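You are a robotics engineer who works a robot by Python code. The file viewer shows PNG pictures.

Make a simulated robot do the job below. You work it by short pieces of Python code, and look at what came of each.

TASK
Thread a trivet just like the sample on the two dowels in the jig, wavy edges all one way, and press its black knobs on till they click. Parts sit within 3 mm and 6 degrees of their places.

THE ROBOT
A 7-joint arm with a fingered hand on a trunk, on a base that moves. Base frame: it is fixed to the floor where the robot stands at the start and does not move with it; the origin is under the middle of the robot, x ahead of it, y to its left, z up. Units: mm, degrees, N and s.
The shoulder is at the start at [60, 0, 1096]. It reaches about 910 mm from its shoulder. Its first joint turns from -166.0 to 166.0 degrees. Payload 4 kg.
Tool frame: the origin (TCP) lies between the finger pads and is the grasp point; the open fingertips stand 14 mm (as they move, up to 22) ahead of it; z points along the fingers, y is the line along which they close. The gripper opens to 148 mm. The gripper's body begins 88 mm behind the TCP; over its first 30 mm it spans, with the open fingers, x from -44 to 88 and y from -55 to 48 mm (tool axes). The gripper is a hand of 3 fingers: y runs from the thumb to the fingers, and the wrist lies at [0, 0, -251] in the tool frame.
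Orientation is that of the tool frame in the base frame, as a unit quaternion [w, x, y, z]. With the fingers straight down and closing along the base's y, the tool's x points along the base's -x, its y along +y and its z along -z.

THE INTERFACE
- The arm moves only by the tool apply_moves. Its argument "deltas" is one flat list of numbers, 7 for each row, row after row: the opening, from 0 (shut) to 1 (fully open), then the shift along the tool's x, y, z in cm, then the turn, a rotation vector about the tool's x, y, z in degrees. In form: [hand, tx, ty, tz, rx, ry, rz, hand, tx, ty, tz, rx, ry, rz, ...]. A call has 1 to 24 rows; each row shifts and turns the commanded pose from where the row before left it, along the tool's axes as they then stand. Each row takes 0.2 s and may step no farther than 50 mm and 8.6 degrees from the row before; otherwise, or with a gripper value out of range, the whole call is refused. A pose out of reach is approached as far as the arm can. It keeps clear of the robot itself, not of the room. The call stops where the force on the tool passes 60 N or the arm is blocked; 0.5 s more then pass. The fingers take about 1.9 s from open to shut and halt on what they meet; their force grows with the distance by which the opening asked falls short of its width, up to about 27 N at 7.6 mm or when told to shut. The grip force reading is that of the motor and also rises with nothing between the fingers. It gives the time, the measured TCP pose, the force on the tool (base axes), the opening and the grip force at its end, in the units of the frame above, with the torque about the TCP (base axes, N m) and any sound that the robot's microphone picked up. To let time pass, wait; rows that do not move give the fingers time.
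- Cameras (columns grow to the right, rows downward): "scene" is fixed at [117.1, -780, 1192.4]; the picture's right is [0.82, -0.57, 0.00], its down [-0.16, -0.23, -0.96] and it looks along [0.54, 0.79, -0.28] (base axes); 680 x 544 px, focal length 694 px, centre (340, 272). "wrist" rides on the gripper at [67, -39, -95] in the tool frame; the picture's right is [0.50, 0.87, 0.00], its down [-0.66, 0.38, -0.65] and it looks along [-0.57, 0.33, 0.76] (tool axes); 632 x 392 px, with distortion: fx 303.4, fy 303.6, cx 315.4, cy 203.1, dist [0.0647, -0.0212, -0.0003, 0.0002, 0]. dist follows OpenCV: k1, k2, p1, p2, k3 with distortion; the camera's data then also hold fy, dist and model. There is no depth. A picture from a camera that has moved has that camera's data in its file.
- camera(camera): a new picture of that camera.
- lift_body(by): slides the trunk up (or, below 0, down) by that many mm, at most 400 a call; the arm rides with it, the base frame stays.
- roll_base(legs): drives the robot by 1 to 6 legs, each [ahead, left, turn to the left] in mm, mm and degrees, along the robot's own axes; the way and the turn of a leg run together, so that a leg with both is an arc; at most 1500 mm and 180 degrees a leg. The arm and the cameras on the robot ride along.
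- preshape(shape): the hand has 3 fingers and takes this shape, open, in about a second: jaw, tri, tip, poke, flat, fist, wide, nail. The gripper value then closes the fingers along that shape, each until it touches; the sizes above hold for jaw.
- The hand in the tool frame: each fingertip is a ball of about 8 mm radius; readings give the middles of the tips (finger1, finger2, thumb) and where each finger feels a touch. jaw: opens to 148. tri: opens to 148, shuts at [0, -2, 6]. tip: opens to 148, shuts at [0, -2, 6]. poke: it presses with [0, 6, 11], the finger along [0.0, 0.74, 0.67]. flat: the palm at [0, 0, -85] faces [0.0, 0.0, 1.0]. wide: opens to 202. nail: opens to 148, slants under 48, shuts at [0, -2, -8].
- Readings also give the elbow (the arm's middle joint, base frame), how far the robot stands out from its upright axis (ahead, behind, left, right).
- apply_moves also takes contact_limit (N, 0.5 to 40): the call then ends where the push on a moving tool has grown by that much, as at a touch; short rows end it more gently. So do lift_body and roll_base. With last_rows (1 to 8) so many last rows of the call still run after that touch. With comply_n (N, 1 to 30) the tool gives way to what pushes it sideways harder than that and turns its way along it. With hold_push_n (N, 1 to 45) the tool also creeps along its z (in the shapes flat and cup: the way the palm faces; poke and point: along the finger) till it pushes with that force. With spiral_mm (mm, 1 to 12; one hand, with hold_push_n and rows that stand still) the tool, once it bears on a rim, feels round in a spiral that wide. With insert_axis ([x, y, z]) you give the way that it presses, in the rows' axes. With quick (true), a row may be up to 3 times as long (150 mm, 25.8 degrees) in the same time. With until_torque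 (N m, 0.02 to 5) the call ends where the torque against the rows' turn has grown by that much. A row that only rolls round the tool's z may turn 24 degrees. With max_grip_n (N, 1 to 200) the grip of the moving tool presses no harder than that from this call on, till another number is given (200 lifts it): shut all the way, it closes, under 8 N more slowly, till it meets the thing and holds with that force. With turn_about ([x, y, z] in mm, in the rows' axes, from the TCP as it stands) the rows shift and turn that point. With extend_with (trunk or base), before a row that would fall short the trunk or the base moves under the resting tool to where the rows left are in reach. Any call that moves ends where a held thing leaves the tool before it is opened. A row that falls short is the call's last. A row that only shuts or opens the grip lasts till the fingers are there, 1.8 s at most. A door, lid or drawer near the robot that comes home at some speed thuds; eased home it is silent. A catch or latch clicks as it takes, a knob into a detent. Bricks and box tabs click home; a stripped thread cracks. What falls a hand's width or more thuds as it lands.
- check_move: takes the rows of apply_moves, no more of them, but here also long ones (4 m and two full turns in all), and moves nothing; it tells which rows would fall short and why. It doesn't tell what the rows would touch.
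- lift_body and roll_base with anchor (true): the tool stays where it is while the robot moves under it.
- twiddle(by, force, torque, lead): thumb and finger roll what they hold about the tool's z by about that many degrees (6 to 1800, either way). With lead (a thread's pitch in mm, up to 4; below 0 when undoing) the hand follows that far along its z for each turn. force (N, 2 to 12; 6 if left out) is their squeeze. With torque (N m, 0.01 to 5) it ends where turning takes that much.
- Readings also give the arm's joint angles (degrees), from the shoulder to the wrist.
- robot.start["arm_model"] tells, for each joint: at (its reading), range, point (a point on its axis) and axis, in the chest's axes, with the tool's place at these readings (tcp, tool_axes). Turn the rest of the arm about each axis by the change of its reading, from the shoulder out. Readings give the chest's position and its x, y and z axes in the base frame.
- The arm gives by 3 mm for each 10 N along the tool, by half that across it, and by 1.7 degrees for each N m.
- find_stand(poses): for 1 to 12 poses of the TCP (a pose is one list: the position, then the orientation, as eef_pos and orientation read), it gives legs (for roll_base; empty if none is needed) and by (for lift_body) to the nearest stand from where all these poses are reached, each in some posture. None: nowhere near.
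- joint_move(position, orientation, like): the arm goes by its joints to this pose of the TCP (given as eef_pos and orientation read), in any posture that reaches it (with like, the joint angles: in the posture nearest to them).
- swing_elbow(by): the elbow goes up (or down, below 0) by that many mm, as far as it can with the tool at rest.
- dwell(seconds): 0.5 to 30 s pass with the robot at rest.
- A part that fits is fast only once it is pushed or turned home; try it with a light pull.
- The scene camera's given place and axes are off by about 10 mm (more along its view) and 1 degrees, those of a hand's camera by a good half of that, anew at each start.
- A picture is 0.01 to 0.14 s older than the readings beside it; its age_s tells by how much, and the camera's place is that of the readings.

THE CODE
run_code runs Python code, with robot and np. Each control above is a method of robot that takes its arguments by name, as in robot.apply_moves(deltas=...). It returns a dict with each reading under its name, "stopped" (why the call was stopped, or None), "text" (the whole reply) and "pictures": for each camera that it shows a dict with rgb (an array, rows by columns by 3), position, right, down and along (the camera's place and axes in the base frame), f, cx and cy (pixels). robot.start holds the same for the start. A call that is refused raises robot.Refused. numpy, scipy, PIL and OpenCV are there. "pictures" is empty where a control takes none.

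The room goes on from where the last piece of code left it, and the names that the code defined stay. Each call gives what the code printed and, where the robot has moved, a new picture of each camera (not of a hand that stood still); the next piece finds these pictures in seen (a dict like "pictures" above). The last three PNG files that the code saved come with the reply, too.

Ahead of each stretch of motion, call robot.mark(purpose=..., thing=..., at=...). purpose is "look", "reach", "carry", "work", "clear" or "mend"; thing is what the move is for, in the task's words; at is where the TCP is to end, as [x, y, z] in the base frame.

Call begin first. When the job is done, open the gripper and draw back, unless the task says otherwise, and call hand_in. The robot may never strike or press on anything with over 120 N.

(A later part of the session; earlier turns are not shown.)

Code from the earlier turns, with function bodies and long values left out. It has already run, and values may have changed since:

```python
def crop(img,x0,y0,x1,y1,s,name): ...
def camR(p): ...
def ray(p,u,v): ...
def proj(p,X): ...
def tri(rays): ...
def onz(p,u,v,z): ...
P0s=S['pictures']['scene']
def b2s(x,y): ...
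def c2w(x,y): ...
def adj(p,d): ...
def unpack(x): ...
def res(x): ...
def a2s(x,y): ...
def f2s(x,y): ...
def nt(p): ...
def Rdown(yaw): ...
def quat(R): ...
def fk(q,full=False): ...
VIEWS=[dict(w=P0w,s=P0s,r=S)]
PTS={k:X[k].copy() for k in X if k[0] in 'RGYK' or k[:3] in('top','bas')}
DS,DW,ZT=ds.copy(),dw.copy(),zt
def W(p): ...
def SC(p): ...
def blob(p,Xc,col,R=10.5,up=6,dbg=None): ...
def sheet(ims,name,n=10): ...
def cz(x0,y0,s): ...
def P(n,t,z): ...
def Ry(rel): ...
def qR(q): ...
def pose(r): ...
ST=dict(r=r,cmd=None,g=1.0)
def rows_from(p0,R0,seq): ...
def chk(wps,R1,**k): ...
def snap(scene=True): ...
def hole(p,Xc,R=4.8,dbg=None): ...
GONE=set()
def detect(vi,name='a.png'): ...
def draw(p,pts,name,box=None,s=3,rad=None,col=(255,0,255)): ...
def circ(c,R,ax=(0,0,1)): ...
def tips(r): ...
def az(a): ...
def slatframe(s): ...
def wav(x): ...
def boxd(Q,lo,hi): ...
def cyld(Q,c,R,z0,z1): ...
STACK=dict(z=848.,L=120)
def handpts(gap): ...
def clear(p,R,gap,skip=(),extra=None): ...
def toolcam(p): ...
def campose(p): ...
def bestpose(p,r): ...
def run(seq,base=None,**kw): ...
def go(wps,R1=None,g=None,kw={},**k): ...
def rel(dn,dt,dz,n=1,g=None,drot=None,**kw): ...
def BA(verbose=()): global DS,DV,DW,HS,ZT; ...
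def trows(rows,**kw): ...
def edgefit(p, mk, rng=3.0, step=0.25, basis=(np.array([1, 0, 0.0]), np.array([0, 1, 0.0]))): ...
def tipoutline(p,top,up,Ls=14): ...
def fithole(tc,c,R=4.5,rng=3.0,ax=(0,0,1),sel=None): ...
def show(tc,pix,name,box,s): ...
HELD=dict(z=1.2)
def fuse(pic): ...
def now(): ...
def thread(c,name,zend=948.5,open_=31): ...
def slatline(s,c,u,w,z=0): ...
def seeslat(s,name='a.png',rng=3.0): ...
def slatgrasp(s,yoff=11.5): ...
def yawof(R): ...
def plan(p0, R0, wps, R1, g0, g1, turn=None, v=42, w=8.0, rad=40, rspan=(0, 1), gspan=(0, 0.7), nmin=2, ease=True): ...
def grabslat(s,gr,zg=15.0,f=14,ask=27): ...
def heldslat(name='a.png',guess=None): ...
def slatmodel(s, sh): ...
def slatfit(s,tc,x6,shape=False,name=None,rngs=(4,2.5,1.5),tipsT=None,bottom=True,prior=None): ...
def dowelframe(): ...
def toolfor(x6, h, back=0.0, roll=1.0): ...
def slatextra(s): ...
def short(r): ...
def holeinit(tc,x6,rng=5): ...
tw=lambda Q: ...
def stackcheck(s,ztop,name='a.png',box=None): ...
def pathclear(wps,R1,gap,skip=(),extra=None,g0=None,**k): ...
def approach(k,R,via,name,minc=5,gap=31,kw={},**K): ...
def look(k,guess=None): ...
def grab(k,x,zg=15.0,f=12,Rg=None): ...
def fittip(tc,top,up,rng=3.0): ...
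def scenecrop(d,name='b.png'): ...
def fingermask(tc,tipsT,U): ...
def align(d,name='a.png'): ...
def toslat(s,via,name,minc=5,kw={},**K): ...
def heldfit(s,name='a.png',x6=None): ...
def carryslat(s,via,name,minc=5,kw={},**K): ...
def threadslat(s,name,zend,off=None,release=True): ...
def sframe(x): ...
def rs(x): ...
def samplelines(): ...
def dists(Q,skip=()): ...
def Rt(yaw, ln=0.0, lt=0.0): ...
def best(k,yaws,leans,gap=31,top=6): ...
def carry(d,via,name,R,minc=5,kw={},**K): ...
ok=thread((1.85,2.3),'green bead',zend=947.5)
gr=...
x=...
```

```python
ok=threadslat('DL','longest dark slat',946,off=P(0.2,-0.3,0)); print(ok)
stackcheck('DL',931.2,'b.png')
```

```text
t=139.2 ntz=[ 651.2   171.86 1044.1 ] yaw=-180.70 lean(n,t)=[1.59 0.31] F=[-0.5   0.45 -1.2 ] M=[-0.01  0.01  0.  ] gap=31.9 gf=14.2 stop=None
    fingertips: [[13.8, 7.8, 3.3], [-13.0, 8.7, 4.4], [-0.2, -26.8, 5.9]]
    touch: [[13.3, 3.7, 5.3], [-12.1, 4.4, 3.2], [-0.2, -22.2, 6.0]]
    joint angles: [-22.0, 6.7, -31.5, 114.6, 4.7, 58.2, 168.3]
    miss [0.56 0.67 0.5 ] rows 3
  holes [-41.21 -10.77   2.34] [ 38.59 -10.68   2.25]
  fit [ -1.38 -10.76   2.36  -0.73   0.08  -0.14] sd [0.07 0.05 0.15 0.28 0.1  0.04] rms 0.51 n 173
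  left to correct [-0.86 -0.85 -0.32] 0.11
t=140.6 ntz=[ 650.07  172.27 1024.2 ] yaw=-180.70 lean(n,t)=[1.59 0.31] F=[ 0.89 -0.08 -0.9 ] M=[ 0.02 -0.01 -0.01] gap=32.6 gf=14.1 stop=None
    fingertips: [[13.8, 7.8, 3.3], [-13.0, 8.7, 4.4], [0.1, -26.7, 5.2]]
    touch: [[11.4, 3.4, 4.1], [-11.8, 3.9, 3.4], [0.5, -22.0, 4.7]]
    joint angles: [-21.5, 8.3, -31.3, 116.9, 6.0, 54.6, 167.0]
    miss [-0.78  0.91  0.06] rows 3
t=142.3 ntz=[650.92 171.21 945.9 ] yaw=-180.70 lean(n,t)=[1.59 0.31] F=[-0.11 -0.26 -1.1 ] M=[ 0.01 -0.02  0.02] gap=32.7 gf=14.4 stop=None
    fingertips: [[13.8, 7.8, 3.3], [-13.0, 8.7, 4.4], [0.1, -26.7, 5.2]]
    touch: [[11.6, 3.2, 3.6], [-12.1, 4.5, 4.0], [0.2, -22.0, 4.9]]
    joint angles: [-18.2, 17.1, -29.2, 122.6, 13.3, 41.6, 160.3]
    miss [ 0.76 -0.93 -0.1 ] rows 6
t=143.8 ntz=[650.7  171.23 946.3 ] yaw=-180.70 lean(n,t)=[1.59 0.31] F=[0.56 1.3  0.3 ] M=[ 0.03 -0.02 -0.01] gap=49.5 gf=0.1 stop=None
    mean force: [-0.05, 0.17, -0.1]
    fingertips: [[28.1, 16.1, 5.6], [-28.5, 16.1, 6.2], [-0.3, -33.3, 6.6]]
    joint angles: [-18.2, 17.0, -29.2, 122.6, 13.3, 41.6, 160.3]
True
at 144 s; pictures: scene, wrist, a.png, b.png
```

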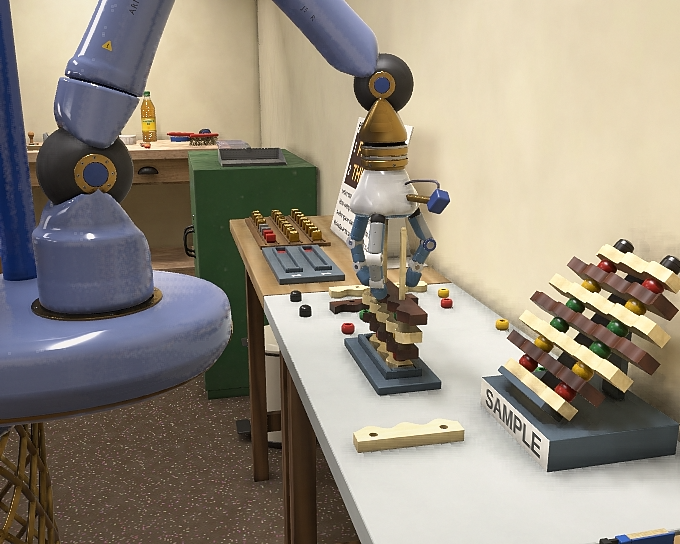

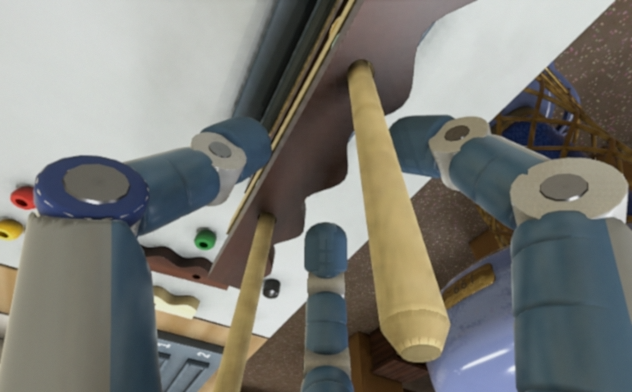

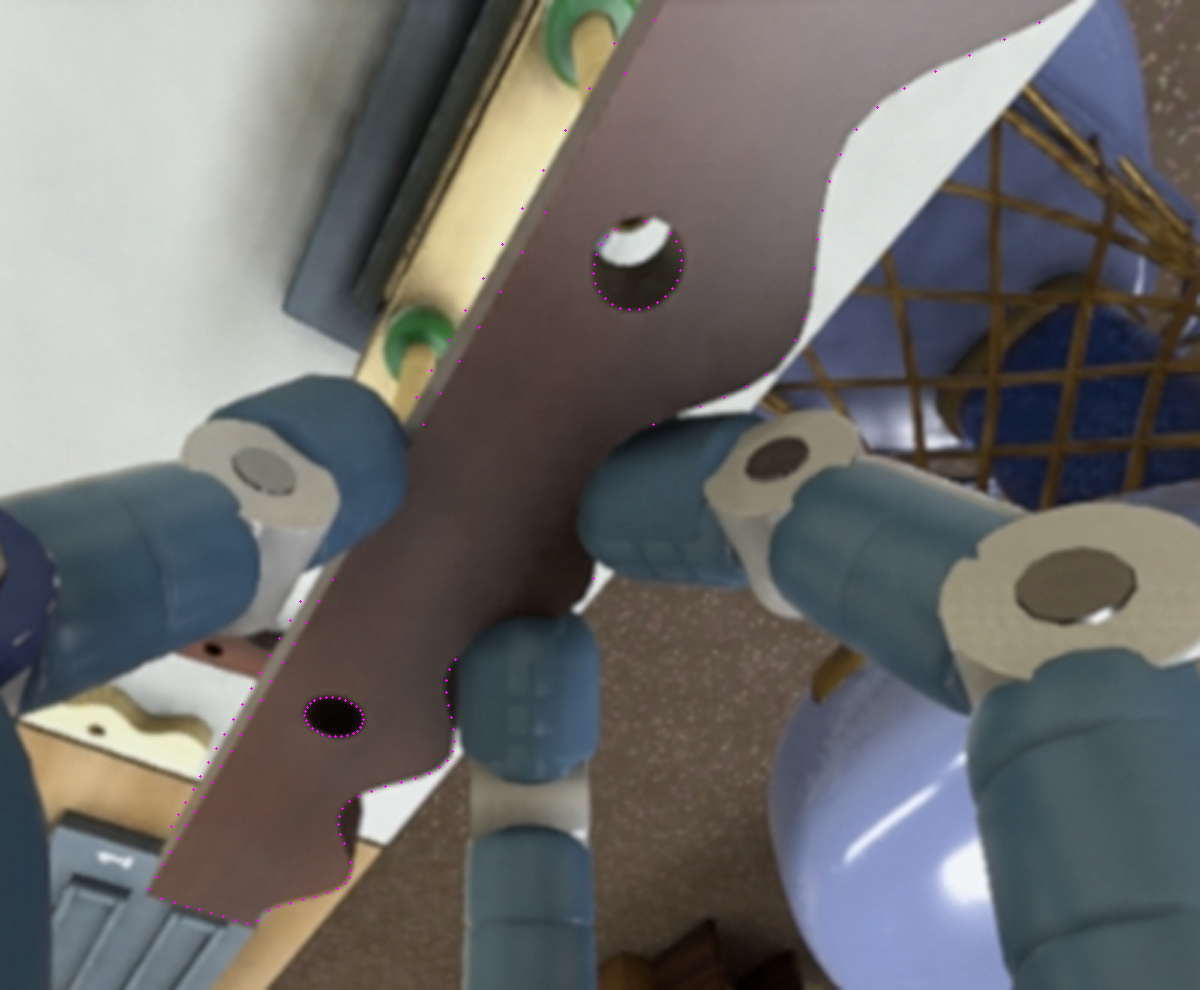

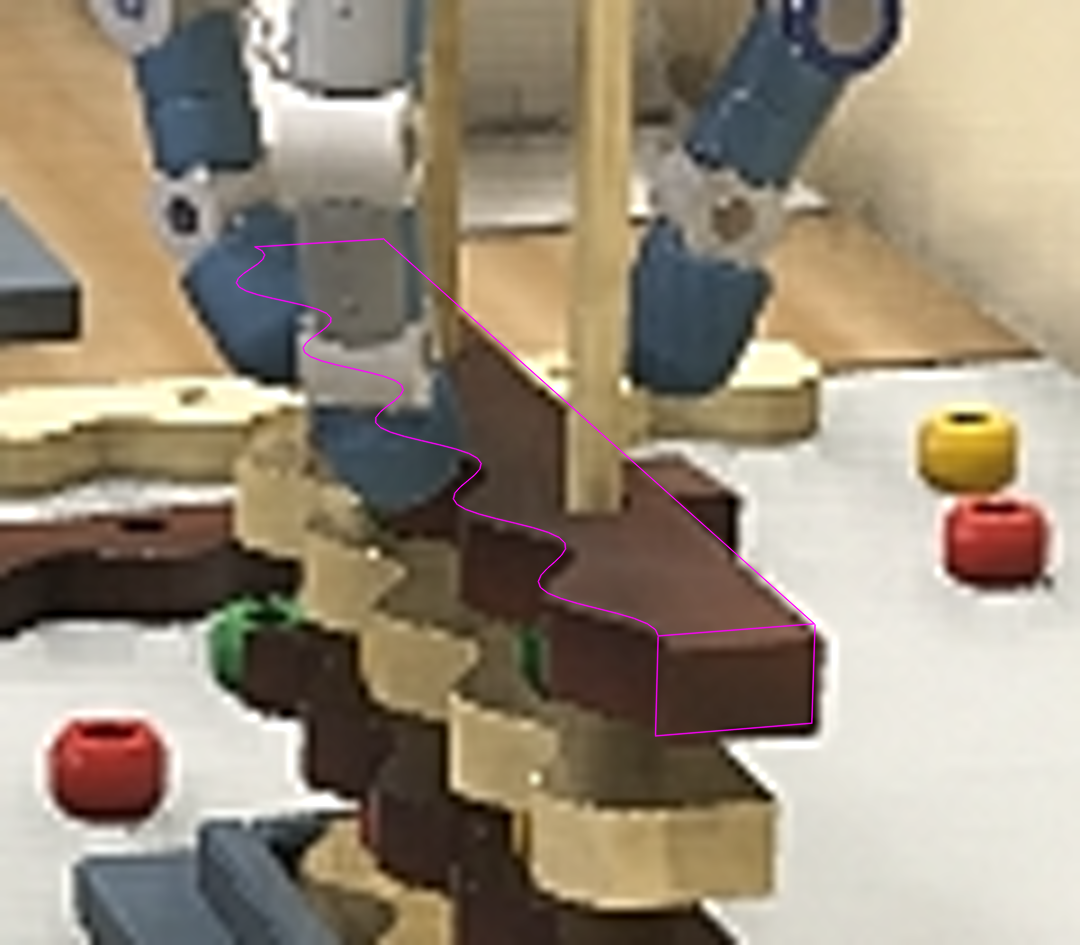

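```python
STACK['n']=4
cur=nt(now()[0]); b=nt(PTS['G3'])
x=approach('G3',Ry(-148),[P(cur[0],cur[1],1065),P(b[0],b[1],1065)],'third green bead',rad=[25,60,20],rspan=(0.2,0.8),gspan=(0.3,0.7))
```

```text
clearance [(11.2, 'stack', [651.0, 170.0, 957.0]), (13.1, 'dowelA', [651.0, 170.0, 969.0]), (21.6, 'DMf', [678.0, 371.0, 855.0]), (27.7, 'dowelB', [662.0, 250.0, 1065.0])]
t=147.1 ntz=[676.57 372.89 854.8 ] yaw=-147.80 lean(n,t)=[ 0.15 -0.29] F=[-0.48 -0.41 -0.9 ] M=[0.03 0.02 0.02] gap=31.4 gf=0.0 stop=None
    fingertips: [[19.3, 11.5, 4.3], [-20.5, 11.9, 6.3], [0.3, -24.6, 6.3]]
    joint angles: [-34.6, 34.9, -16.2, 112.9, 16.2, 34.2, 154.9]
    miss [-1.25  2.26 -0.2 ] rows 14
  seen G3 [678.28 369.97 828.03] shift [ 0.46 -0.65] size 10.8
at 147 s; pictures: scene, wrist
```

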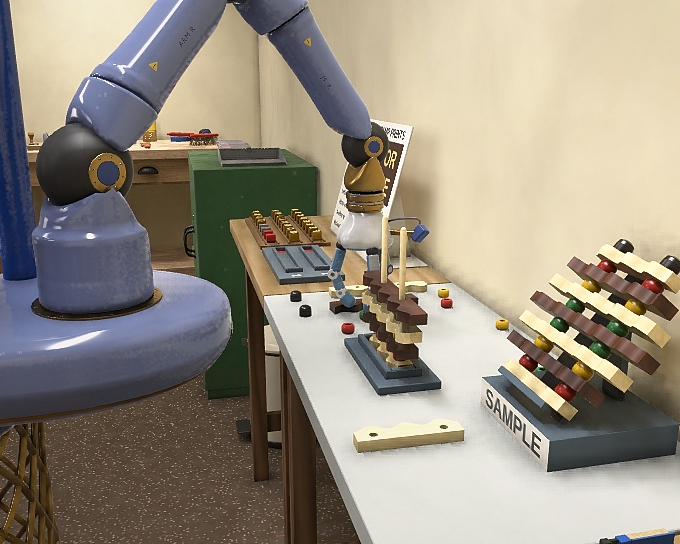

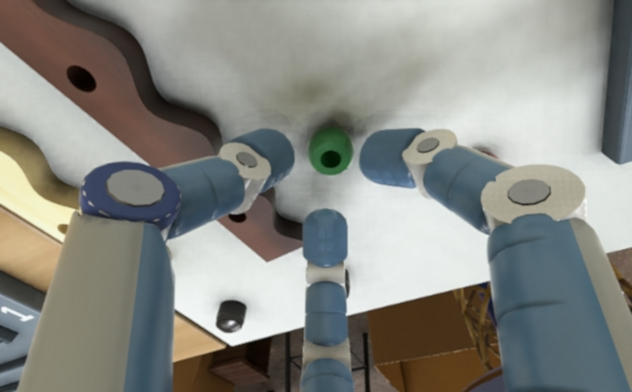

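```python
x=look('G3')
if grab('G3',x):
    cur=nt(now()[0]); c=carry('B',[P(cur[0],cur[1],1078)],'green bead onto the far dowel',Ry(-120),rad=[60,15])
```

```text
seen G3 [678.27 369.97 828.03] shift [ 0.45 -0.65] size 10.8
t=148.3 ntz=[678.65 369.3  836.9 ] yaw=-147.80 lean(n,t)=[ 0.15 -0.29] F=[-0.35  0.61  0.6 ] M=[ 0.   -0.03 -0.02] gap=31.4 gf=0.2 stop=None
    fingertips: [[19.3, 11.5, 4.3], [-20.5, 11.9, 6.3], [0.3, -24.6, 6.3]]
    joint angles: [-33.3, 37.4, -15.3, 112.8, 17.3, 31.8, 153.5]
    miss [ 0.39 -0.69  0.9 ] rows 2
t=149.8 ntz=[678.65 369.3  836.9 ] yaw=-147.80 lean(n,t)=[ 0.29 -0.21] F=[0.43 0.28 0.1 ] M=[0.04 0.01 0.03] gap=15.9 gf=11.9 stop=None
    mean force: [0.11, 0.18, 0.28]
    fingertips: [[13.5, 7.0, 4.6], [-13.3, 8.2, 6.1], [-0.1, -14.7, 4.5]]
    touch: [[8.0, 5.4, 5.9], [-9.1, 5.0, 6.7], [-0.3, -8.5, 5.0]]
    joint angles: [-33.4, 37.3, -15.3, 112.8, 17.3, 31.8, 153.5]
  top of it at tool z 1.0
  clearance [(21.8, 'DMf', [679.0, 370.0, 848.0]), (27.1, 'dowelB', [661.0, 213.0, 1062.0]), (36.9, 'stack', [679.0, 370.0, 883.0])]
t=152.7 ntz=[ 661.84  211.39 1063.3 ] yaw=-120.18 lean(n,t)=[0. 0.] F=[-0.17  0.15  0.6 ] M=[0. 0. 0.] gap=16.2 gf=11.7 stop=None
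    fingertips: [[12.3, 6.7, 4.2], [-14.3, 7.3, 5.3], [-0.1, -14.7, 4.5]]
    touch: [[6.8, 5.9, 4.7], [-10.1, 4.2, 5.9], [-1.2, -9.0, 4.9]]
    joint angles: [-23.0, 7.6, -26.3, 109.5, 3.6, 63.8, 114.9]
    miss [ 0.71 -1.52  0.8 ] rows 12
  dowels used 2 offset from pose (n,t) [ 0.45 -0.02] 0.31 | hole [-2.2  1.1  1. ] 0.82 | correction n,t [  2.64   2.25 -39.28]
at 153 s; pictures: scene, wrist, a.png, b.png
```

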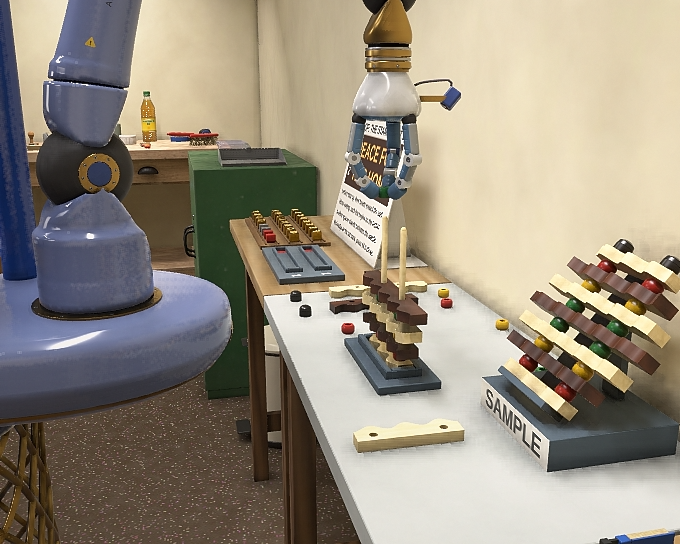

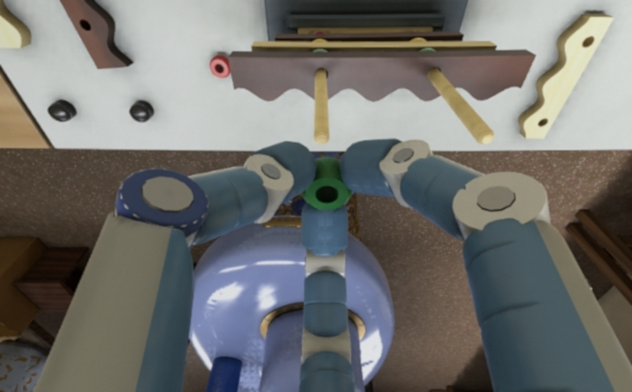

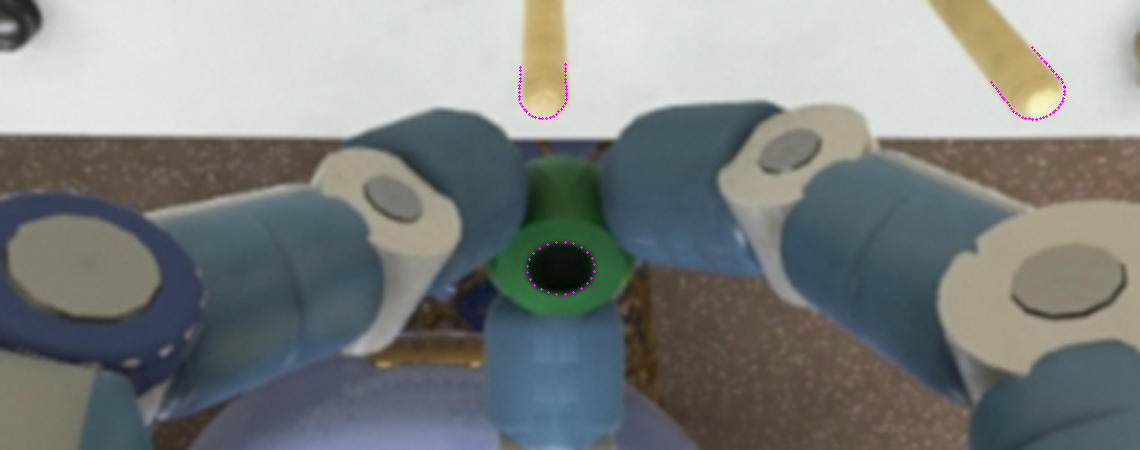

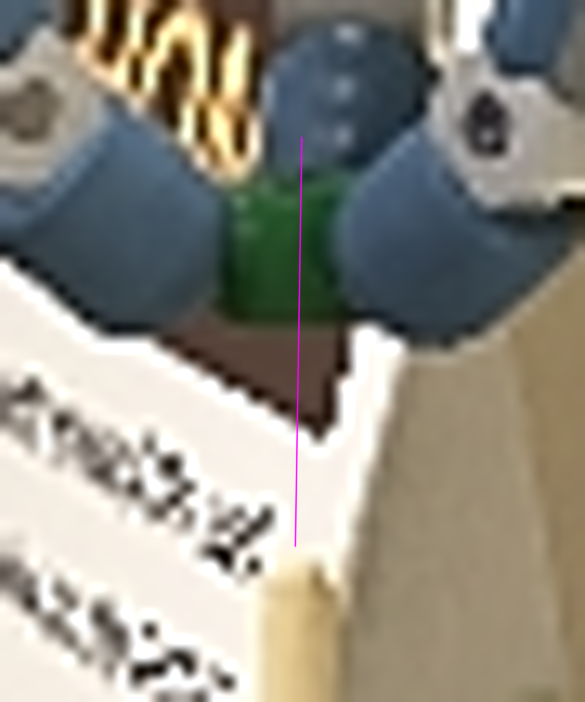

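```python
ok=thread((2.5,2.1),'green bead',zend=946.5); print(ok)
def handpts(gap):
    r=8+gap/2; pts=[];rad=[]
    for a in (30,150,-90):
        e=np.array([np.cos(np.radians(a)),np.sin(np.radians(a)),0]); Z=np.array([0,0,1.]); tt=np.cross(Z,e)
        ch=[(r,6),(r+10,-10),(41+0.5*r,-38),(35,-85)]
        for (r0,z0),(r1,z1) in zip(ch[:-1],ch[1:]):
            for u in np.linspace(0,1,5):
                for s in (-2.5,2.5): pts.append(e*(r0+(r1-r0)*u)+Z*(z0+(z1-z0)*u)+tt*s); rad.append(8.5)
    for a in np.radians(np.arange(0,360,12)):
        for rr,z,ra in [(38,-93,10),(38,-104,10),(35,-116,10),(30,-128,10),(23,-145,11),(23,-165,11),(23,-190,11),(22,-215,12),(22,-250,22)]: pts.append([rr*np.cos(a),rr*np.sin(a),z]); rad.append(ra)
    pts+=[[73,-42,-103],[55,-32,-105],[70,-40,-125]]; rad+=[22,10,12]
    return np.array(pts,float),np.array(rad,float)
print(nt(PTS['G4']))
for lean in (0,5,9,12):
    for d in (0,8,16,24,32):
        o=[]
        for a in (90,105,120):
            for y in range(-240,61,10):
                R=Rt(y,lean*np.cos(np.radians(a)),lean*np.sin(np.radians(a))); gap=31+2*d; zg=9+(8+gap/2)*np.sin(np.radians(lean))*0.7
                p=np.r_[PTS['G4'][:2],ZT+zg]+az(a)*d-R[:,2]*6; o.append((min(clear(p+[0,0,h],R,gap,('G4',)) for h in (0,25,50,80,110)),a,y))
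        print(lean,d,sorted(o,reverse=True)[:3])
```

```text
t=154.6 ntz=[ 661.79  213.42 1027.6 ] yaw=-120.18 lean(n,t)=[-0.12 -0.11] F=[-0.5  -0.09 -0.2 ] M=[ 0.03  0.04 -0.02] gap=16.1 gf=12.2 stop=None
    fingertips: [[13.8, 8.3, 5.7], [-14.4, 8.7, 5.8], [-0.1, -14.7, 4.5]]
    touch: [[7.2, 7.1, 4.8], [-8.7, 5.1, 5.4], [-1.1, -9.0, 4.9]]
    joint angles: [-22.6, 10.5, -25.8, 113.2, 5.2, 57.5, 113.9]
    miss [-2.1  0.8  0.3] rows 3
t=156.1 ntz=[663.39 213.73 948.4 ] yaw=-120.18 lean(n,t)=[0. 0.] F=[-0.22 -0.52  0.  ] M=[0.02 0.01 0.02] gap=15.5 gf=12.2 stop=None
    fingertips: [[12.6, 7.0, 5.7], [-14.3, 6.7, 5.7], [-0.1, -14.7, 4.5]]
    touch: [[6.8, 5.8, 4.7], [-11.0, 4.7, 6.3], [-1.8, -9.7, 5.4]]
    joint angles: [-20.1, 18.5, -24.0, 119.2, 10.4, 44.4, 109.2]
    miss [1.45 0.54 1.9 ] rows 5
t=157.3 ntz=[663.24 214.1  948.3 ] yaw=-120.18 lean(n,t)=[0. 0.] F=[-1.48  0.49 -1.2 ] M=[-0.01 -0.   -0.02] gap=29.5 gf=0.0 stop=None
    mean force: [-0.17, 0.18, -0.11]
    fingertips: [[18.8, 10.9, 5.5], [-20.2, 11.2, 6.3], [-0.3, -23.1, 5.6]]
    joint angles: [-20.2, 18.4, -24.0, 119.3, 10.4, 44.3, 109.3]
True
[842.42  82.91 828.  ]
0 0 [((-12.6, 'sample'), 120, 20), ((-12.6, 'sample'), 105, 20), ((-12.6, 'sample'), 90, 20)]
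0 8 [((-8.1, 'sample'), 90, -20), ((-8.4, 'sample'), 90, 30), ((-8.9, 'sample'), 105, 30)]
0 16 [((-2.0, 'sample'), 90, 10), ((-2.2, 'sample'), 90, 0), ((-2.5, 'sample'), 90, 20)]
0 24 [((5.4, 'sample'), 90, -10), ((5.1, 'sample'), 90, 0), ((4.9, 'sample'), 90, 10)]
0 32 [((12.6, 'sample'), 90, 0), ((12.5, 'sample'), 90, 10), ((10.4, 'sample'), 105, 0)]
5 0 [((-6.8, 'sample'), 90, -10), ((-6.9, 'sample'), 90, -20), ((-7.2, 'sample'), 90, 30)]
5 8 [((-0.2, 'sample'), 90, 20), ((-0.4, 'sample'), 90, 30), ((-0.4, 'sample'), 90, 10)]
5 16 [((7.0, 'sample'), 90, 0), ((6.7, 'sample'), 90, 10), ((6.6, 'sample'), 90, 20)]
5 24 [((14.0, 'sample'), 90, 0), ((13.9, 'sample'), 90, 10), ((12.4, 'wall'), 90, 20)]
5 32 [((18.7, 'sample'), 105, 10), ((18.6, 'sample'), 105, 20), ((18.2, 'samplebase'), 90, 0)]
9 0 [((-1.4, 'sample'), 90, 20), ((-1.5, 'sample'), 90, 10), ((-1.8, 'sample'), 90, 0)]
9 8 [((5.5, 'sample'), 90, 0), ((5.2, 'sample'), 90, 10), ((5.1, 'sample'), 90, 20)]
9 16 [((12.7, 'sample'), 90, 0), ((12.6, 'sample'), 90, 20), ((12.6, 'sample'), 90, 10)]
9 24 [((20.0, 'wall'), 90, 10), ((17.6, 'sample'), 105, 10), ((17.5, 'sample'), 105, 20)]
9 32 [((24.1, 'sample'), 105, 10), ((21.4, 'sample'), 90, 0), ((20.3, 'sample'), 120, 20)]
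12 0 [((3.1, 'sample'), 90, 0), ((2.7, 'sample'), 90, 10), ((2.5, 'sample'), 90, 20)]
12 8 [((10.1, 'sample'), 90, 0), ((10.0, 'sample'), 90, 20), ((10.0, 'sample'), 90, 10)]
12 16 [((17.7, 'sample'), 90, 10), ((15.5, 'wall'), 90, 20), ((15.1, 'sample'), 105, 10)]
12 24 [((21.3, 'wall'), 105, 20), ((20.8, 'sample'), 105, 10), ((20.0, 'wall'), 90, 10)]
12 32 [((25.0, 'sample'), 120, 20), ((24.2, 'sample'), 105, 10), ((21.6, 'sample'), 90, 0)]
at 157 s; pictures: scene, wrist
```

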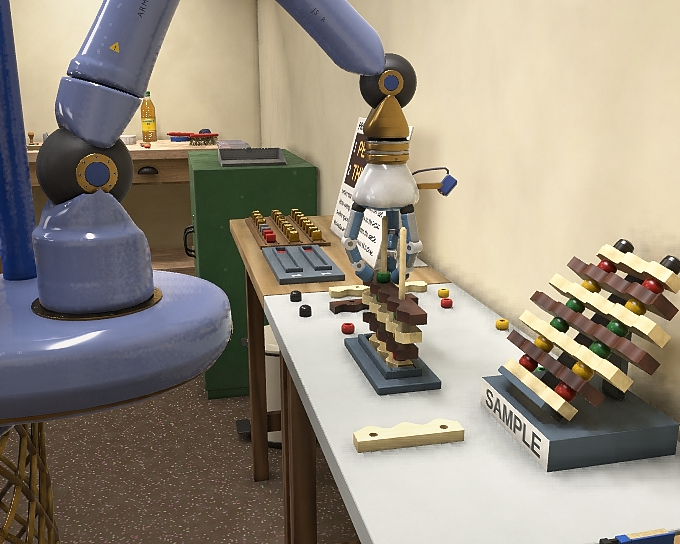

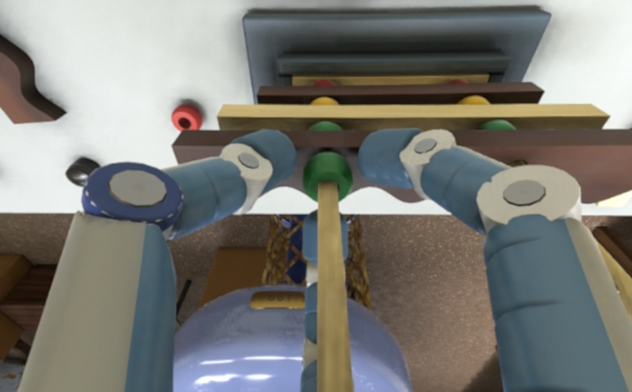

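```python
tg=PTS['G4']+az(100)*29; g_=nt(tg); RG=Ry(-20); print(g_,[clear(P(g_[0],g_[1],ZT+15+h),RG,86,('G4',)) for h in (0,10,20,40,60,90,120)])
cur=nt(now()[0]); wps=[P(cur[0],cur[1],1078),P(g_[0]-12,g_[1]+14,1078),P(g_[0]-2,g_[1]+5,ZT+90),P(g_[0],g_[1],ZT+34)]
K=dict(rad=[25,60,20],rspan=(0.2,0.7),gspan=(0.3,0.7),w=13)
if pathclear(wps,RG,86,skip=('G4',),**K)>5:
    robot.mark(purpose="reach",thing="fourth green bead",at=[float(a) for a in P(g_[0],g_[1],ZT+15)])
    go(wps,RG,g=86,kw=dict(quick=True),**K); x=look('G4')
```

```text
[837.39 111.47 828.  ] [(8.2, 'sample'), (8.2, 'sample'), (9.9, 'sample'), (8.8, 'sample'), (3.5, 'sample'), (-6.2, 'sample'), (-3.7, 'sample')]
  clearance [(-4.6, 'sample', [834.0, 117.0, 926.0]), (9.4, 'dowelB', [663.0, 214.0, 959.0]), (22.3, 'wall', [827.0, 123.0, 1032.0]), (58.4, 'dowelA', [723.0, 181.0, 1078.0])]
at 157 s; pictures: none, as the robot has not moved
```

```python
wps=[P(cur[0],cur[1],1078),P(815,145,1078),P(830,138,ZT+52),P(g_[0],g_[1],ZT+34)]
K=dict(rad=[25,60,18],rspan=(0.2,0.7),gspan=(0.3,0.7),w=13)
if pathclear(wps,RG,86,skip=('G4',),**K)>5:
    robot.mark(purpose="reach",thing="fourth green bead",at=[float(a) for a in P(g_[0],g_[1],ZT+15)])
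    go(wps,RG,g=86,kw=dict(quick=True),v=36,**K); x=look('G4')
```

```text
clearance [(9.4, 'dowelB', [663.0, 214.0, 959.0]), (9.6, 'sample', [837.0, 111.0, 855.0]), (30.0, 'wall', [819.0, 143.0, 1022.0]), (62.0, 'dowelA', [727.0, 185.0, 1078.0])]
t=161.4 ntz=[838.  112.2 856.4] yaw=-20.07 lean(n,t)=[-0.24  0.08] F=[ 0.45 -0.04  0.  ] M=[0.01 0.01 0.  ] gap=84.6 gf=0.1 stop=None
    fingertips: [[43.3, 25.0, 7.1], [-42.9, 25.2, 5.8], [-0.3, -50.8, 5.9]]
    joint angles: [6.4, 52.6, -7.5, 74.6, 7.6, 53.5, 3.9]
    miss [0.61 0.73 1.4 ] rows 18
  seen G4 [843.23  83.17 828.  ] shift [0.81 0.26] size 10.9
at 161 s; pictures: scene, wrist
```

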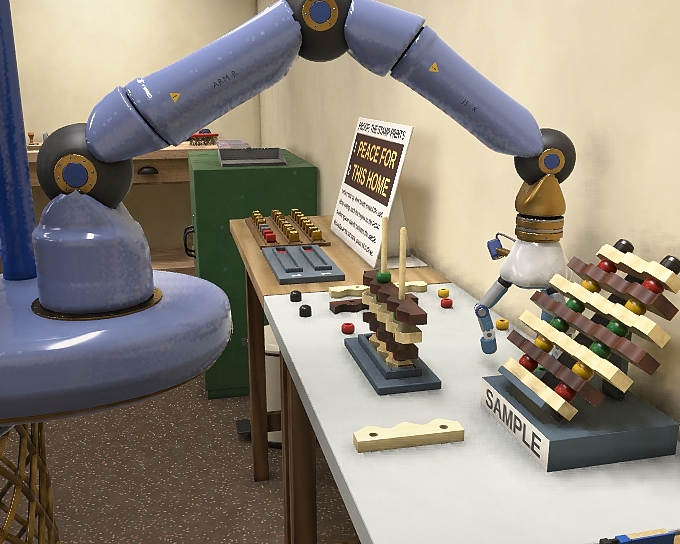

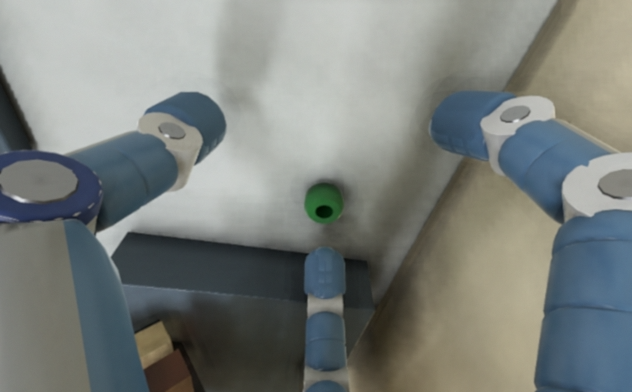

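```python
p,R=now(); x=look('G4'); tgt=x+az(100)*28; tgt[2]=ZT+14.6
r=run([(np.r_[tgt[:2],p[2]-8],R,ST['g']),(tgt,R,ST['g'])],(p,R),contact_limit=4)
if not r['stopped']:
    d=[]
    for g in (76,65,54,43,32): d+=[g/148,0,0,0,0,0,0]
    r=robot.apply_moves(deltas=d,max_grip_n=12); ST['r']=r; ST['g']=32/148; short(r)
    p,R=now(); x=look('G4',np.r_[p[:2],ZT+7]); print(None if x is None else R.T@(x-p))
```

```text
seen G4 [843.24  83.16 828.  ] shift [0.82 0.25] size 10.8
t=162.6 ntz=[839.84 111.1  836.4 ] yaw=-20.07 lean(n,t)=[-0.24  0.08] F=[-0.46  0.89 -0.3 ] M=[-0.03  0.01  0.01] gap=84.6 gf=0.1 stop=None
    fingertips: [[43.3, 25.0, 7.1], [-42.9, 25.2, 5.8], [-0.3, -50.8, 5.9]]
    joint angles: [6.6, 54.9, -7.3, 74.3, 7.7, 51.6, 3.8]
    miss [1.46 0.36 0.8 ] rows 2
t=165.5 ntz=[839.65 111.03 836.6 ] yaw=-20.07 lean(n,t)=[-0.16 -0.  ] F=[-0.02  0.32 -0.4 ] M=[-0.   -0.02 -0.01] gap=30.9 gf=0.0 stop=None
    mean force: [0.08, 0.04, -0.03]
    fingertips: [[20.0, 11.9, 5.9], [-20.2, 12.7, 6.4], [-0.1, -24.0, 5.6]]
    joint angles: [6.6, 54.8, -7.3, 74.3, 7.7, 51.5, 3.8]
  seen G4 [839.7  106.82 828.  ] shift [ 1.14 -4.88] size 10.6
[-4.22  2.73  7.41]
at 166 s; pictures: scene, wrist
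```

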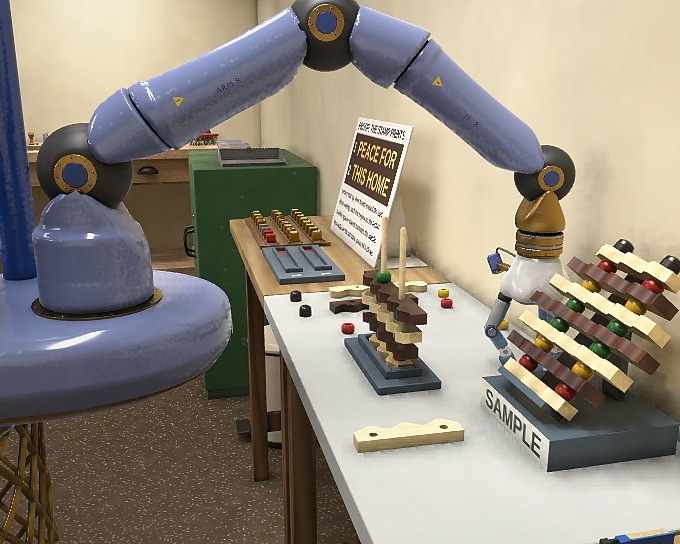

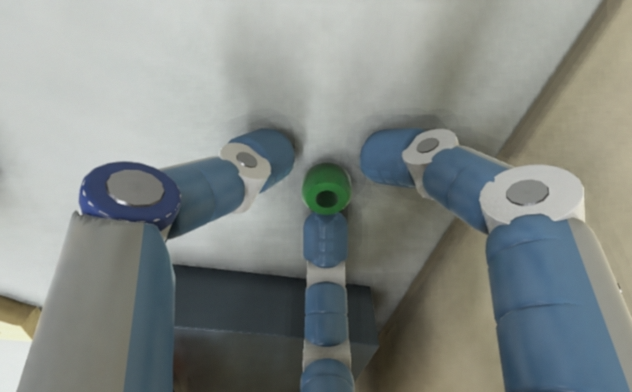

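```python
r=robot.apply_moves(deltas=[0,0,0,0,0,0,0],max_grip_n=12); ST['r']=r; ST['g']=0; short(r)
p,R=now(); HELD.clear(); HELD['z']=p[2]-ZT-14; GONE.add('G4'); print(HELD)
if 12<r['finger_gap']<21:
    cur=nt(p); c=carry('A',[P(cur[0]-2,cur[1]+4,860),P(815,140,915),P(780,140,1078)],'green bead onto the near dowel',Ry(0),rad=[12,30,70,15],rspan=(0.4,0.9),v=36)
```

```text
t=166.8 ntz=[839.65 111.03 836.5 ] yaw=-20.07 lean(n,t)=[-0.16 -0.  ] F=[0.69 0.7  0.1 ] M=[-0.02 -0.01  0.01] gap=16.1 gf=11.8 stop=None
    mean force: [0.43, 0.21, 0.13]
    fingertips: [[12.2, 7.5, 4.1], [-14.3, 7.9, 5.4], [-0.3, -13.4, 5.1]]
    touch: [[6.5, 6.2, 5.1], [-10.5, 6.6, 5.1], [-0.9, -8.0, 4.8]]
    joint angles: [6.6, 54.8, -7.3, 74.3, 7.7, 51.5, 3.8]
{'z': np.float64(0.3734392553227508)}
  clearance [(10.2, 'sample', [838.0, 114.0, 847.0]), (27.0, 'dowelA', [662.0, 133.0, 1062.0]), (75.8, 'wall', [791.0, 140.0, 1023.0])]
t=169.7 ntz=[ 660.34  129.43 1062.6 ] yaw=0.22 lean(n,t)=[0.16 0.03] F=[-0.32 -0.02  0.1 ] M=[0.03 0.   0.02] gap=15.4 gf=12.3 stop=None
    fingertips: [[11.8, 6.8, 5.3], [-15.0, 8.5, 6.0], [-0.2, -12.7, 4.9]]
    touch: [[6.8, 6.7, 5.1], [-10.5, 6.8, 4.5], [-1.5, -8.1, 5.1]]
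    joint angles: [7.0, 8.3, -6.7, 108.2, 1.2, 63.4, -15.1]
    miss [-1.17 -3.08  0.1 ] rows 12
  dowels used 1 offset from pose (n,t) [0.8  0.31] 0.32 | hole [-2.6   1.8   0.37] 0.78 | correction n,t [ -0.48   5.22 -38.49]
at 170 s; pictures: scene, wrist, a.png, b.png
```

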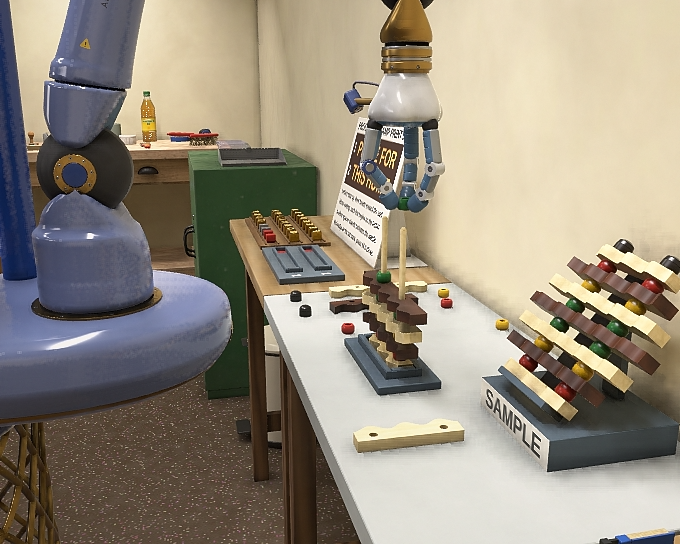

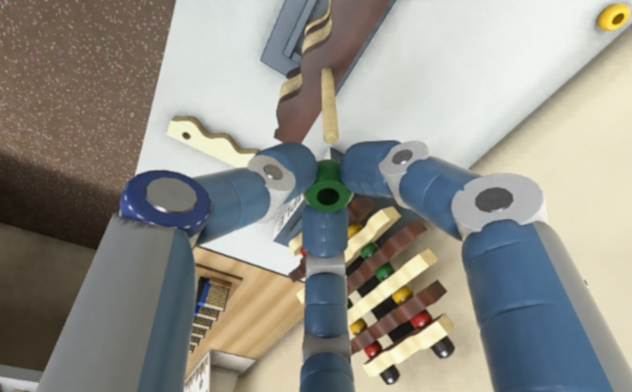

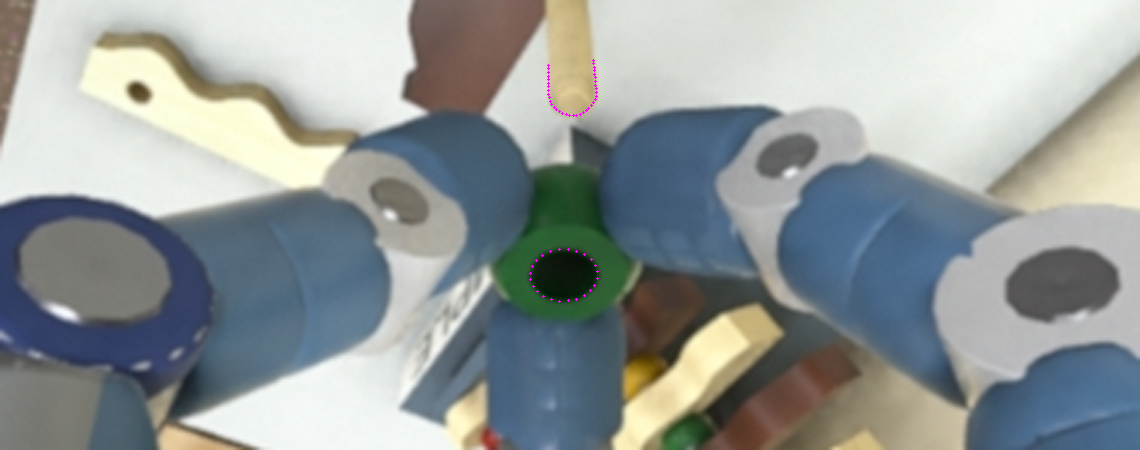

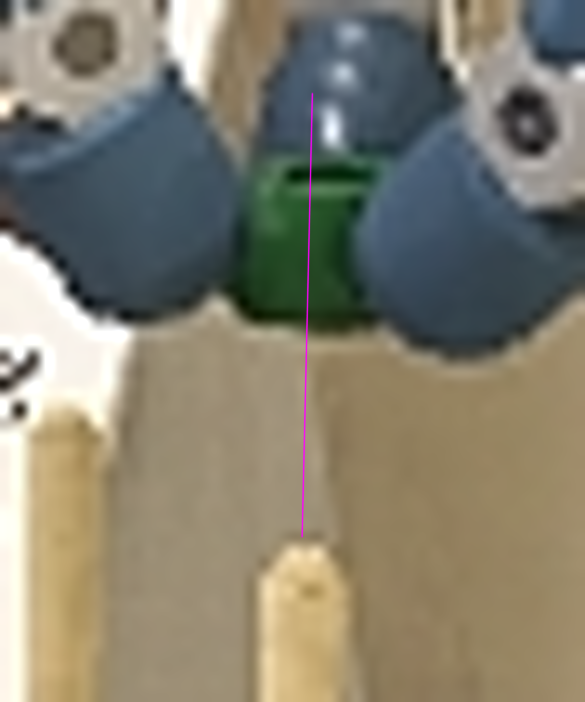

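```python
ok=thread((-0.3,4.8),'green bead',zend=946); print(ok)
ps=SC(P0s); print('sign',[nt(onz(ps,*q,ZT)) for q in [(376,269),(428,266),(331,229)]],'tray',[nt(onz(ps,*q,ZT)) for q in [(280,285),(345,280)]])
if ok:
    cur=nt(now()[0]); g_=nt(slatgrasp('LLf')[0])
    gr=toslat('LLf',[P(cur[0],cur[1],1072),P(g_[0]-15,g_[1]-50,1065)],'second long light slat',rad=[28,100,25],rspan=(0.17,0.8),gspan=(0.3,0.7),w=13,kw=dict(quick=True),v=46)
```

```text
t=171.6 ntz=[ 660.63  135.47 1027.9 ] yaw=0.22 lean(n,t)=[0. 0.] F=[-0.52 -1.39  0.4 ] M=[-0.   -0.02  0.01] gap=15.3 gf=12.3 stop=None
    fingertips: [[11.8, 6.8, 5.3], [-15.0, 8.5, 6.0], [-0.2, -12.7, 4.9]]
    touch: [[6.8, 5.8, 4.6], [-9.2, 5.9, 5.7], [-1.1, -7.9, 4.8]]
    joint angles: [6.7, 10.4, -6.4, 112.2, 1.4, 57.3, -14.6]
    miss [-0.01  0.5   0.6 ] rows 3
t=173.1 ntz=[661.54 136.15 948.4 ] yaw=0.22 lean(n,t)=[0. 0.] F=[-0.35 -1.    0.1 ] M=[-0.05  0.01  0.01] gap=15.4 gf=11.7 stop=None
    fingertips: [[12.1, 7.4, 5.4], [-14.6, 7.5, 4.8], [-0.1, -14.0, 4.7]]
    touch: [[7.3, 5.9, 4.8], [-9.8, 5.7, 4.7], [-1.3, -8.2, 5.4]]
    joint angles: [7.1, 18.0, -5.9, 117.9, 2.7, 44.1, -15.6]
    miss [1.41 0.64 2.4 ] rows 5
t=174.3 ntz=[661.69 136.32 948.3 ] yaw=0.22 lean(n,t)=[0. 0.] F=[ 0.7  -0.69 -0.5 ] M=[ 0.02  0.01 -0.01] gap=30.6 gf=0.0 stop=None
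    mean force: [-0.14, -0.39, 0.1]
    fingertips: [[20.0, 10.7, 5.6], [-19.9, 12.1, 5.2], [-0.2, -23.2, 6.3]]
    joint angles: [7.1, 18.0, -5.9, 118.0, 2.7, 44.0, -15.6]
True
sign [array([782.97, 674.72, 821.  ]), array([897.97, 673.36, 821.  ]), array([ 779.12, 1103.43,  821.  ])] tray [array([569.09, 601.24, 821.  ]), array([699.9 , 607.09, 821.  ])]
  grasp [740.15 500.98 834.93] -89.6 (19.7, 'DMf')
  clearance [(8.0, 'dowelA', [662.0, 136.0, 959.0]), (26.6, 'DMf', [740.0, 501.0, 856.0]), (33.0, 'dowelB', [677.0, 210.0, 1070.0]), (84.0, 'wall', [737.0, 490.0, 938.0])]
t=178.1 ntz=[738.52 499.03 856.2 ] yaw=-89.73 lean(n,t)=[0.16 0.38] F=[-0.24 -0.2   0.8 ] M=[-0.01  0.02  0.  ] gap=54.2 gf=0.2 stop=None
    fingertips: [[30.0, 17.5, 6.0], [-30.5, 16.5, 5.6], [0.1, -35.9, 5.9]]
    joint angles: [-34.0, 47.5, -3.9, 84.6, 4.1, 47.8, 117.6]
    miss [-1.62 -1.94  0.2 ] rows 16
  hole 0 [700.54 510.74 834.91] shift [ 0.62 -0.99] 0.91
  hole 1 [780.07 511.12 834.92] shift [ 0.14 -2.1 ] 0.79
  spacing 79.53
  grasp now [740.36 499.43 834.92] -90.42
at 178 s; pictures: scene, wrist, a.png
```

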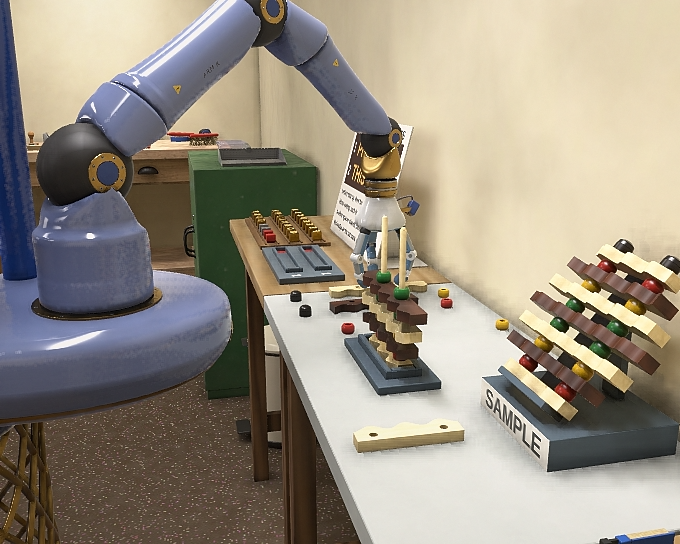

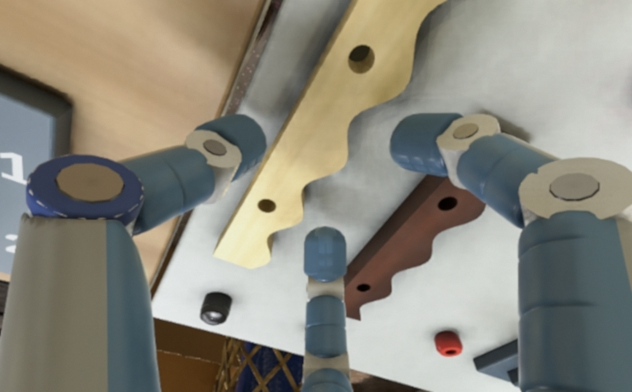

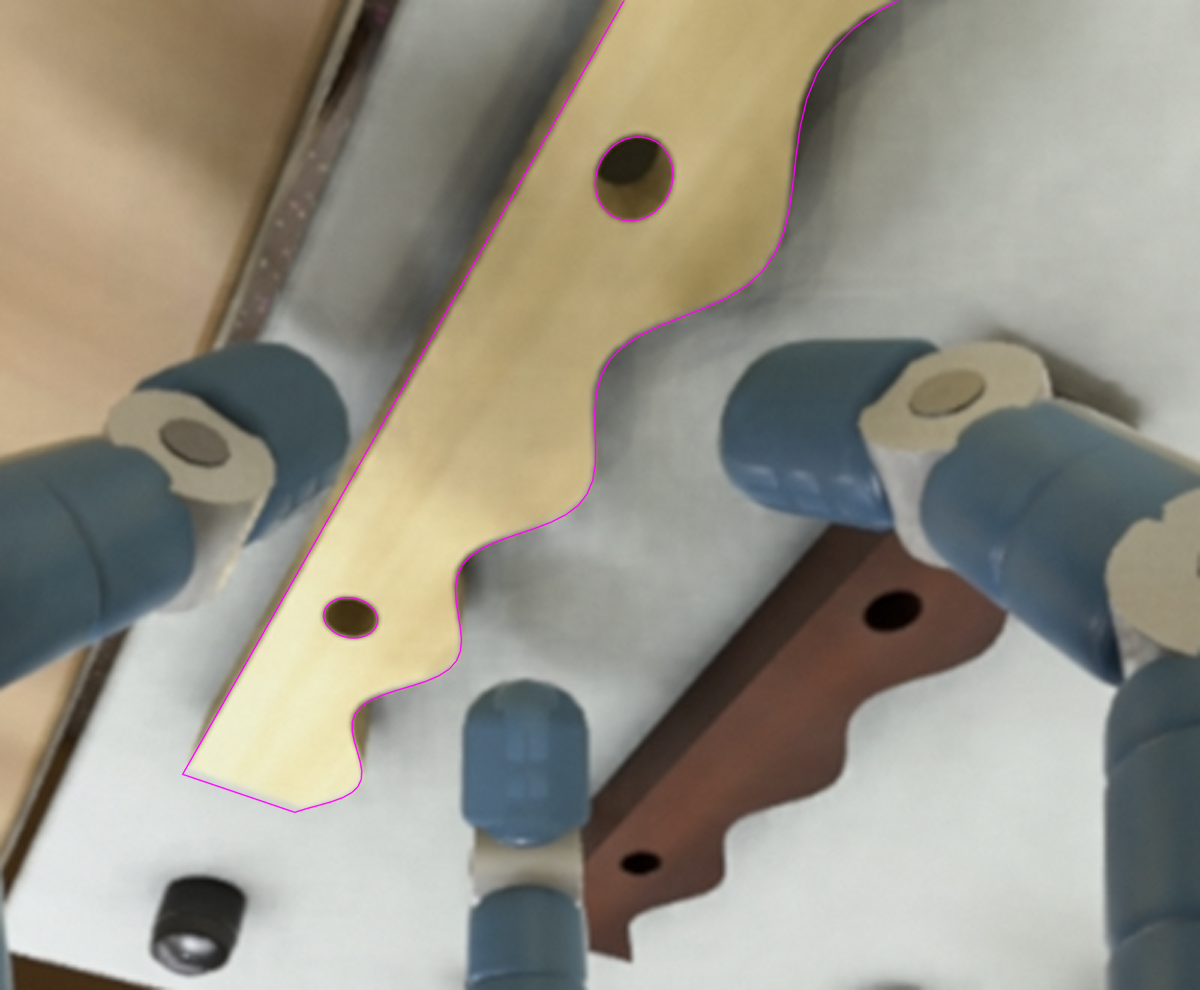

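```python
VIEWS.append(dict(w=seen['wrist'],s=seen['scene'],r=ST['r'])); VLF=len(VIEWS)-1
if grabslat('LLf',gr):
    x=heldfit('LLf','c.png'); cur=nt(now()[0]); HELD['x'][1]-=1.7
    x=carryslat('LLf',[P(cur[0],cur[1],900),P(665,380,1066),P(630,200,1066)],'second long light slat onto the dowels',rad=[30,80,30],rspan=(0.12,0.97),v=40)
```

```text
t=179.3 ntz=[740.31 500.5  836.6 ] yaw=-90.20 lean(n,t)=[-0.07 -0.25] F=[ 0.78 -0.34 -0.4 ] M=[-0.05 -0.01  0.01] gap=54.2 gf=0.2 stop=None
    fingertips: [[30.0, 17.5, 6.0], [-30.5, 16.5, 5.6], [0.1, -35.9, 5.9]]
    joint angles: [-34.3, 50.2, -4.2, 83.5, 4.2, 46.6, 118.2]
    miss [-0.06  1.07  0.6 ] rows 2
t=181.3 ntz=[741.42 507.72 835.6 ] yaw=-90.20 lean(n,t)=[-0.07 -0.25] F=[ 0.74  0.83 -0.2 ] M=[ 0.01 -0.01  0.01] gap=33.0 gf=14.2 stop=None
    mean force: [-0.37, -0.02, -0.03]
    fingertips: [[12.8, 10.0, 2.8], [-13.2, 10.7, 2.6], [0.6, -25.1, 4.9]]
    touch: [[11.3, 5.8, 3.3], [-11.8, 5.5, 3.3], [-0.2, -19.9, 5.9]]
    joint angles: [-34.8, 50.8, -4.3, 82.4, 4.3, 47.1, 118.8]
  top of it at tool z 0.43
  holes [-40.1   -8.6    0.43] [39.6  -9.2   0.43]
  fit [-0.37 -8.84  0.6  -3.29  0.39 -0.59] sd [0.05 0.04 0.12 0.23 0.08 0.04] rms 0.38 n 181
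  clearance [(22.2, 'dowelA', [634.0, 172.0, 1057.0]), (27.9, 'dowelB', [645.0, 277.0, 1066.0]), (29.6, 'Y3', [741.0, 507.0, 847.0]), (77.8, 'DMf', [730.0, 488.0, 924.0])]
t=185.9 ntz=[ 633.06  172.82 1058.2 ] yaw=-181.03 lean(n,t)=[3.56 0.34] F=[ 1.08 -0.   -0.8 ] M=[ 0.02 -0.   -0.01] gap=32.3 gf=14.1 stop=None
    fingertips: [[14.8, 8.1, 4.5], [-14.3, 7.6, 4.0], [0.1, -26.0, 6.5]]
    touch: [[13.1, 4.1, 3.3], [-11.8, 4.2, 4.1], [-0.2, -22.1, 5.9]]
    joint angles: [-71.6, 28.1, -97.7, 118.2, 32.7, 66.4, 140.5]
    miss [-0.69  0.51  1.11] rows 16
  holes [-40.27 -10.62   0.86] [ 40.13 -11.16   0.34]
  fit [ -0.24 -10.66   1.35  -3.33  -0.46  -0.2 ] sd [0.07 0.05 0.16 0.3  0.11 0.04] rms 0.5 n 161
  dowel offset by top face [1.8  0.99 0.11] 0.48 by outline [0.91 0.99 0.06] 0.22
at 186 s; pictures: scene, wrist, c.png, a.png, b.png
```

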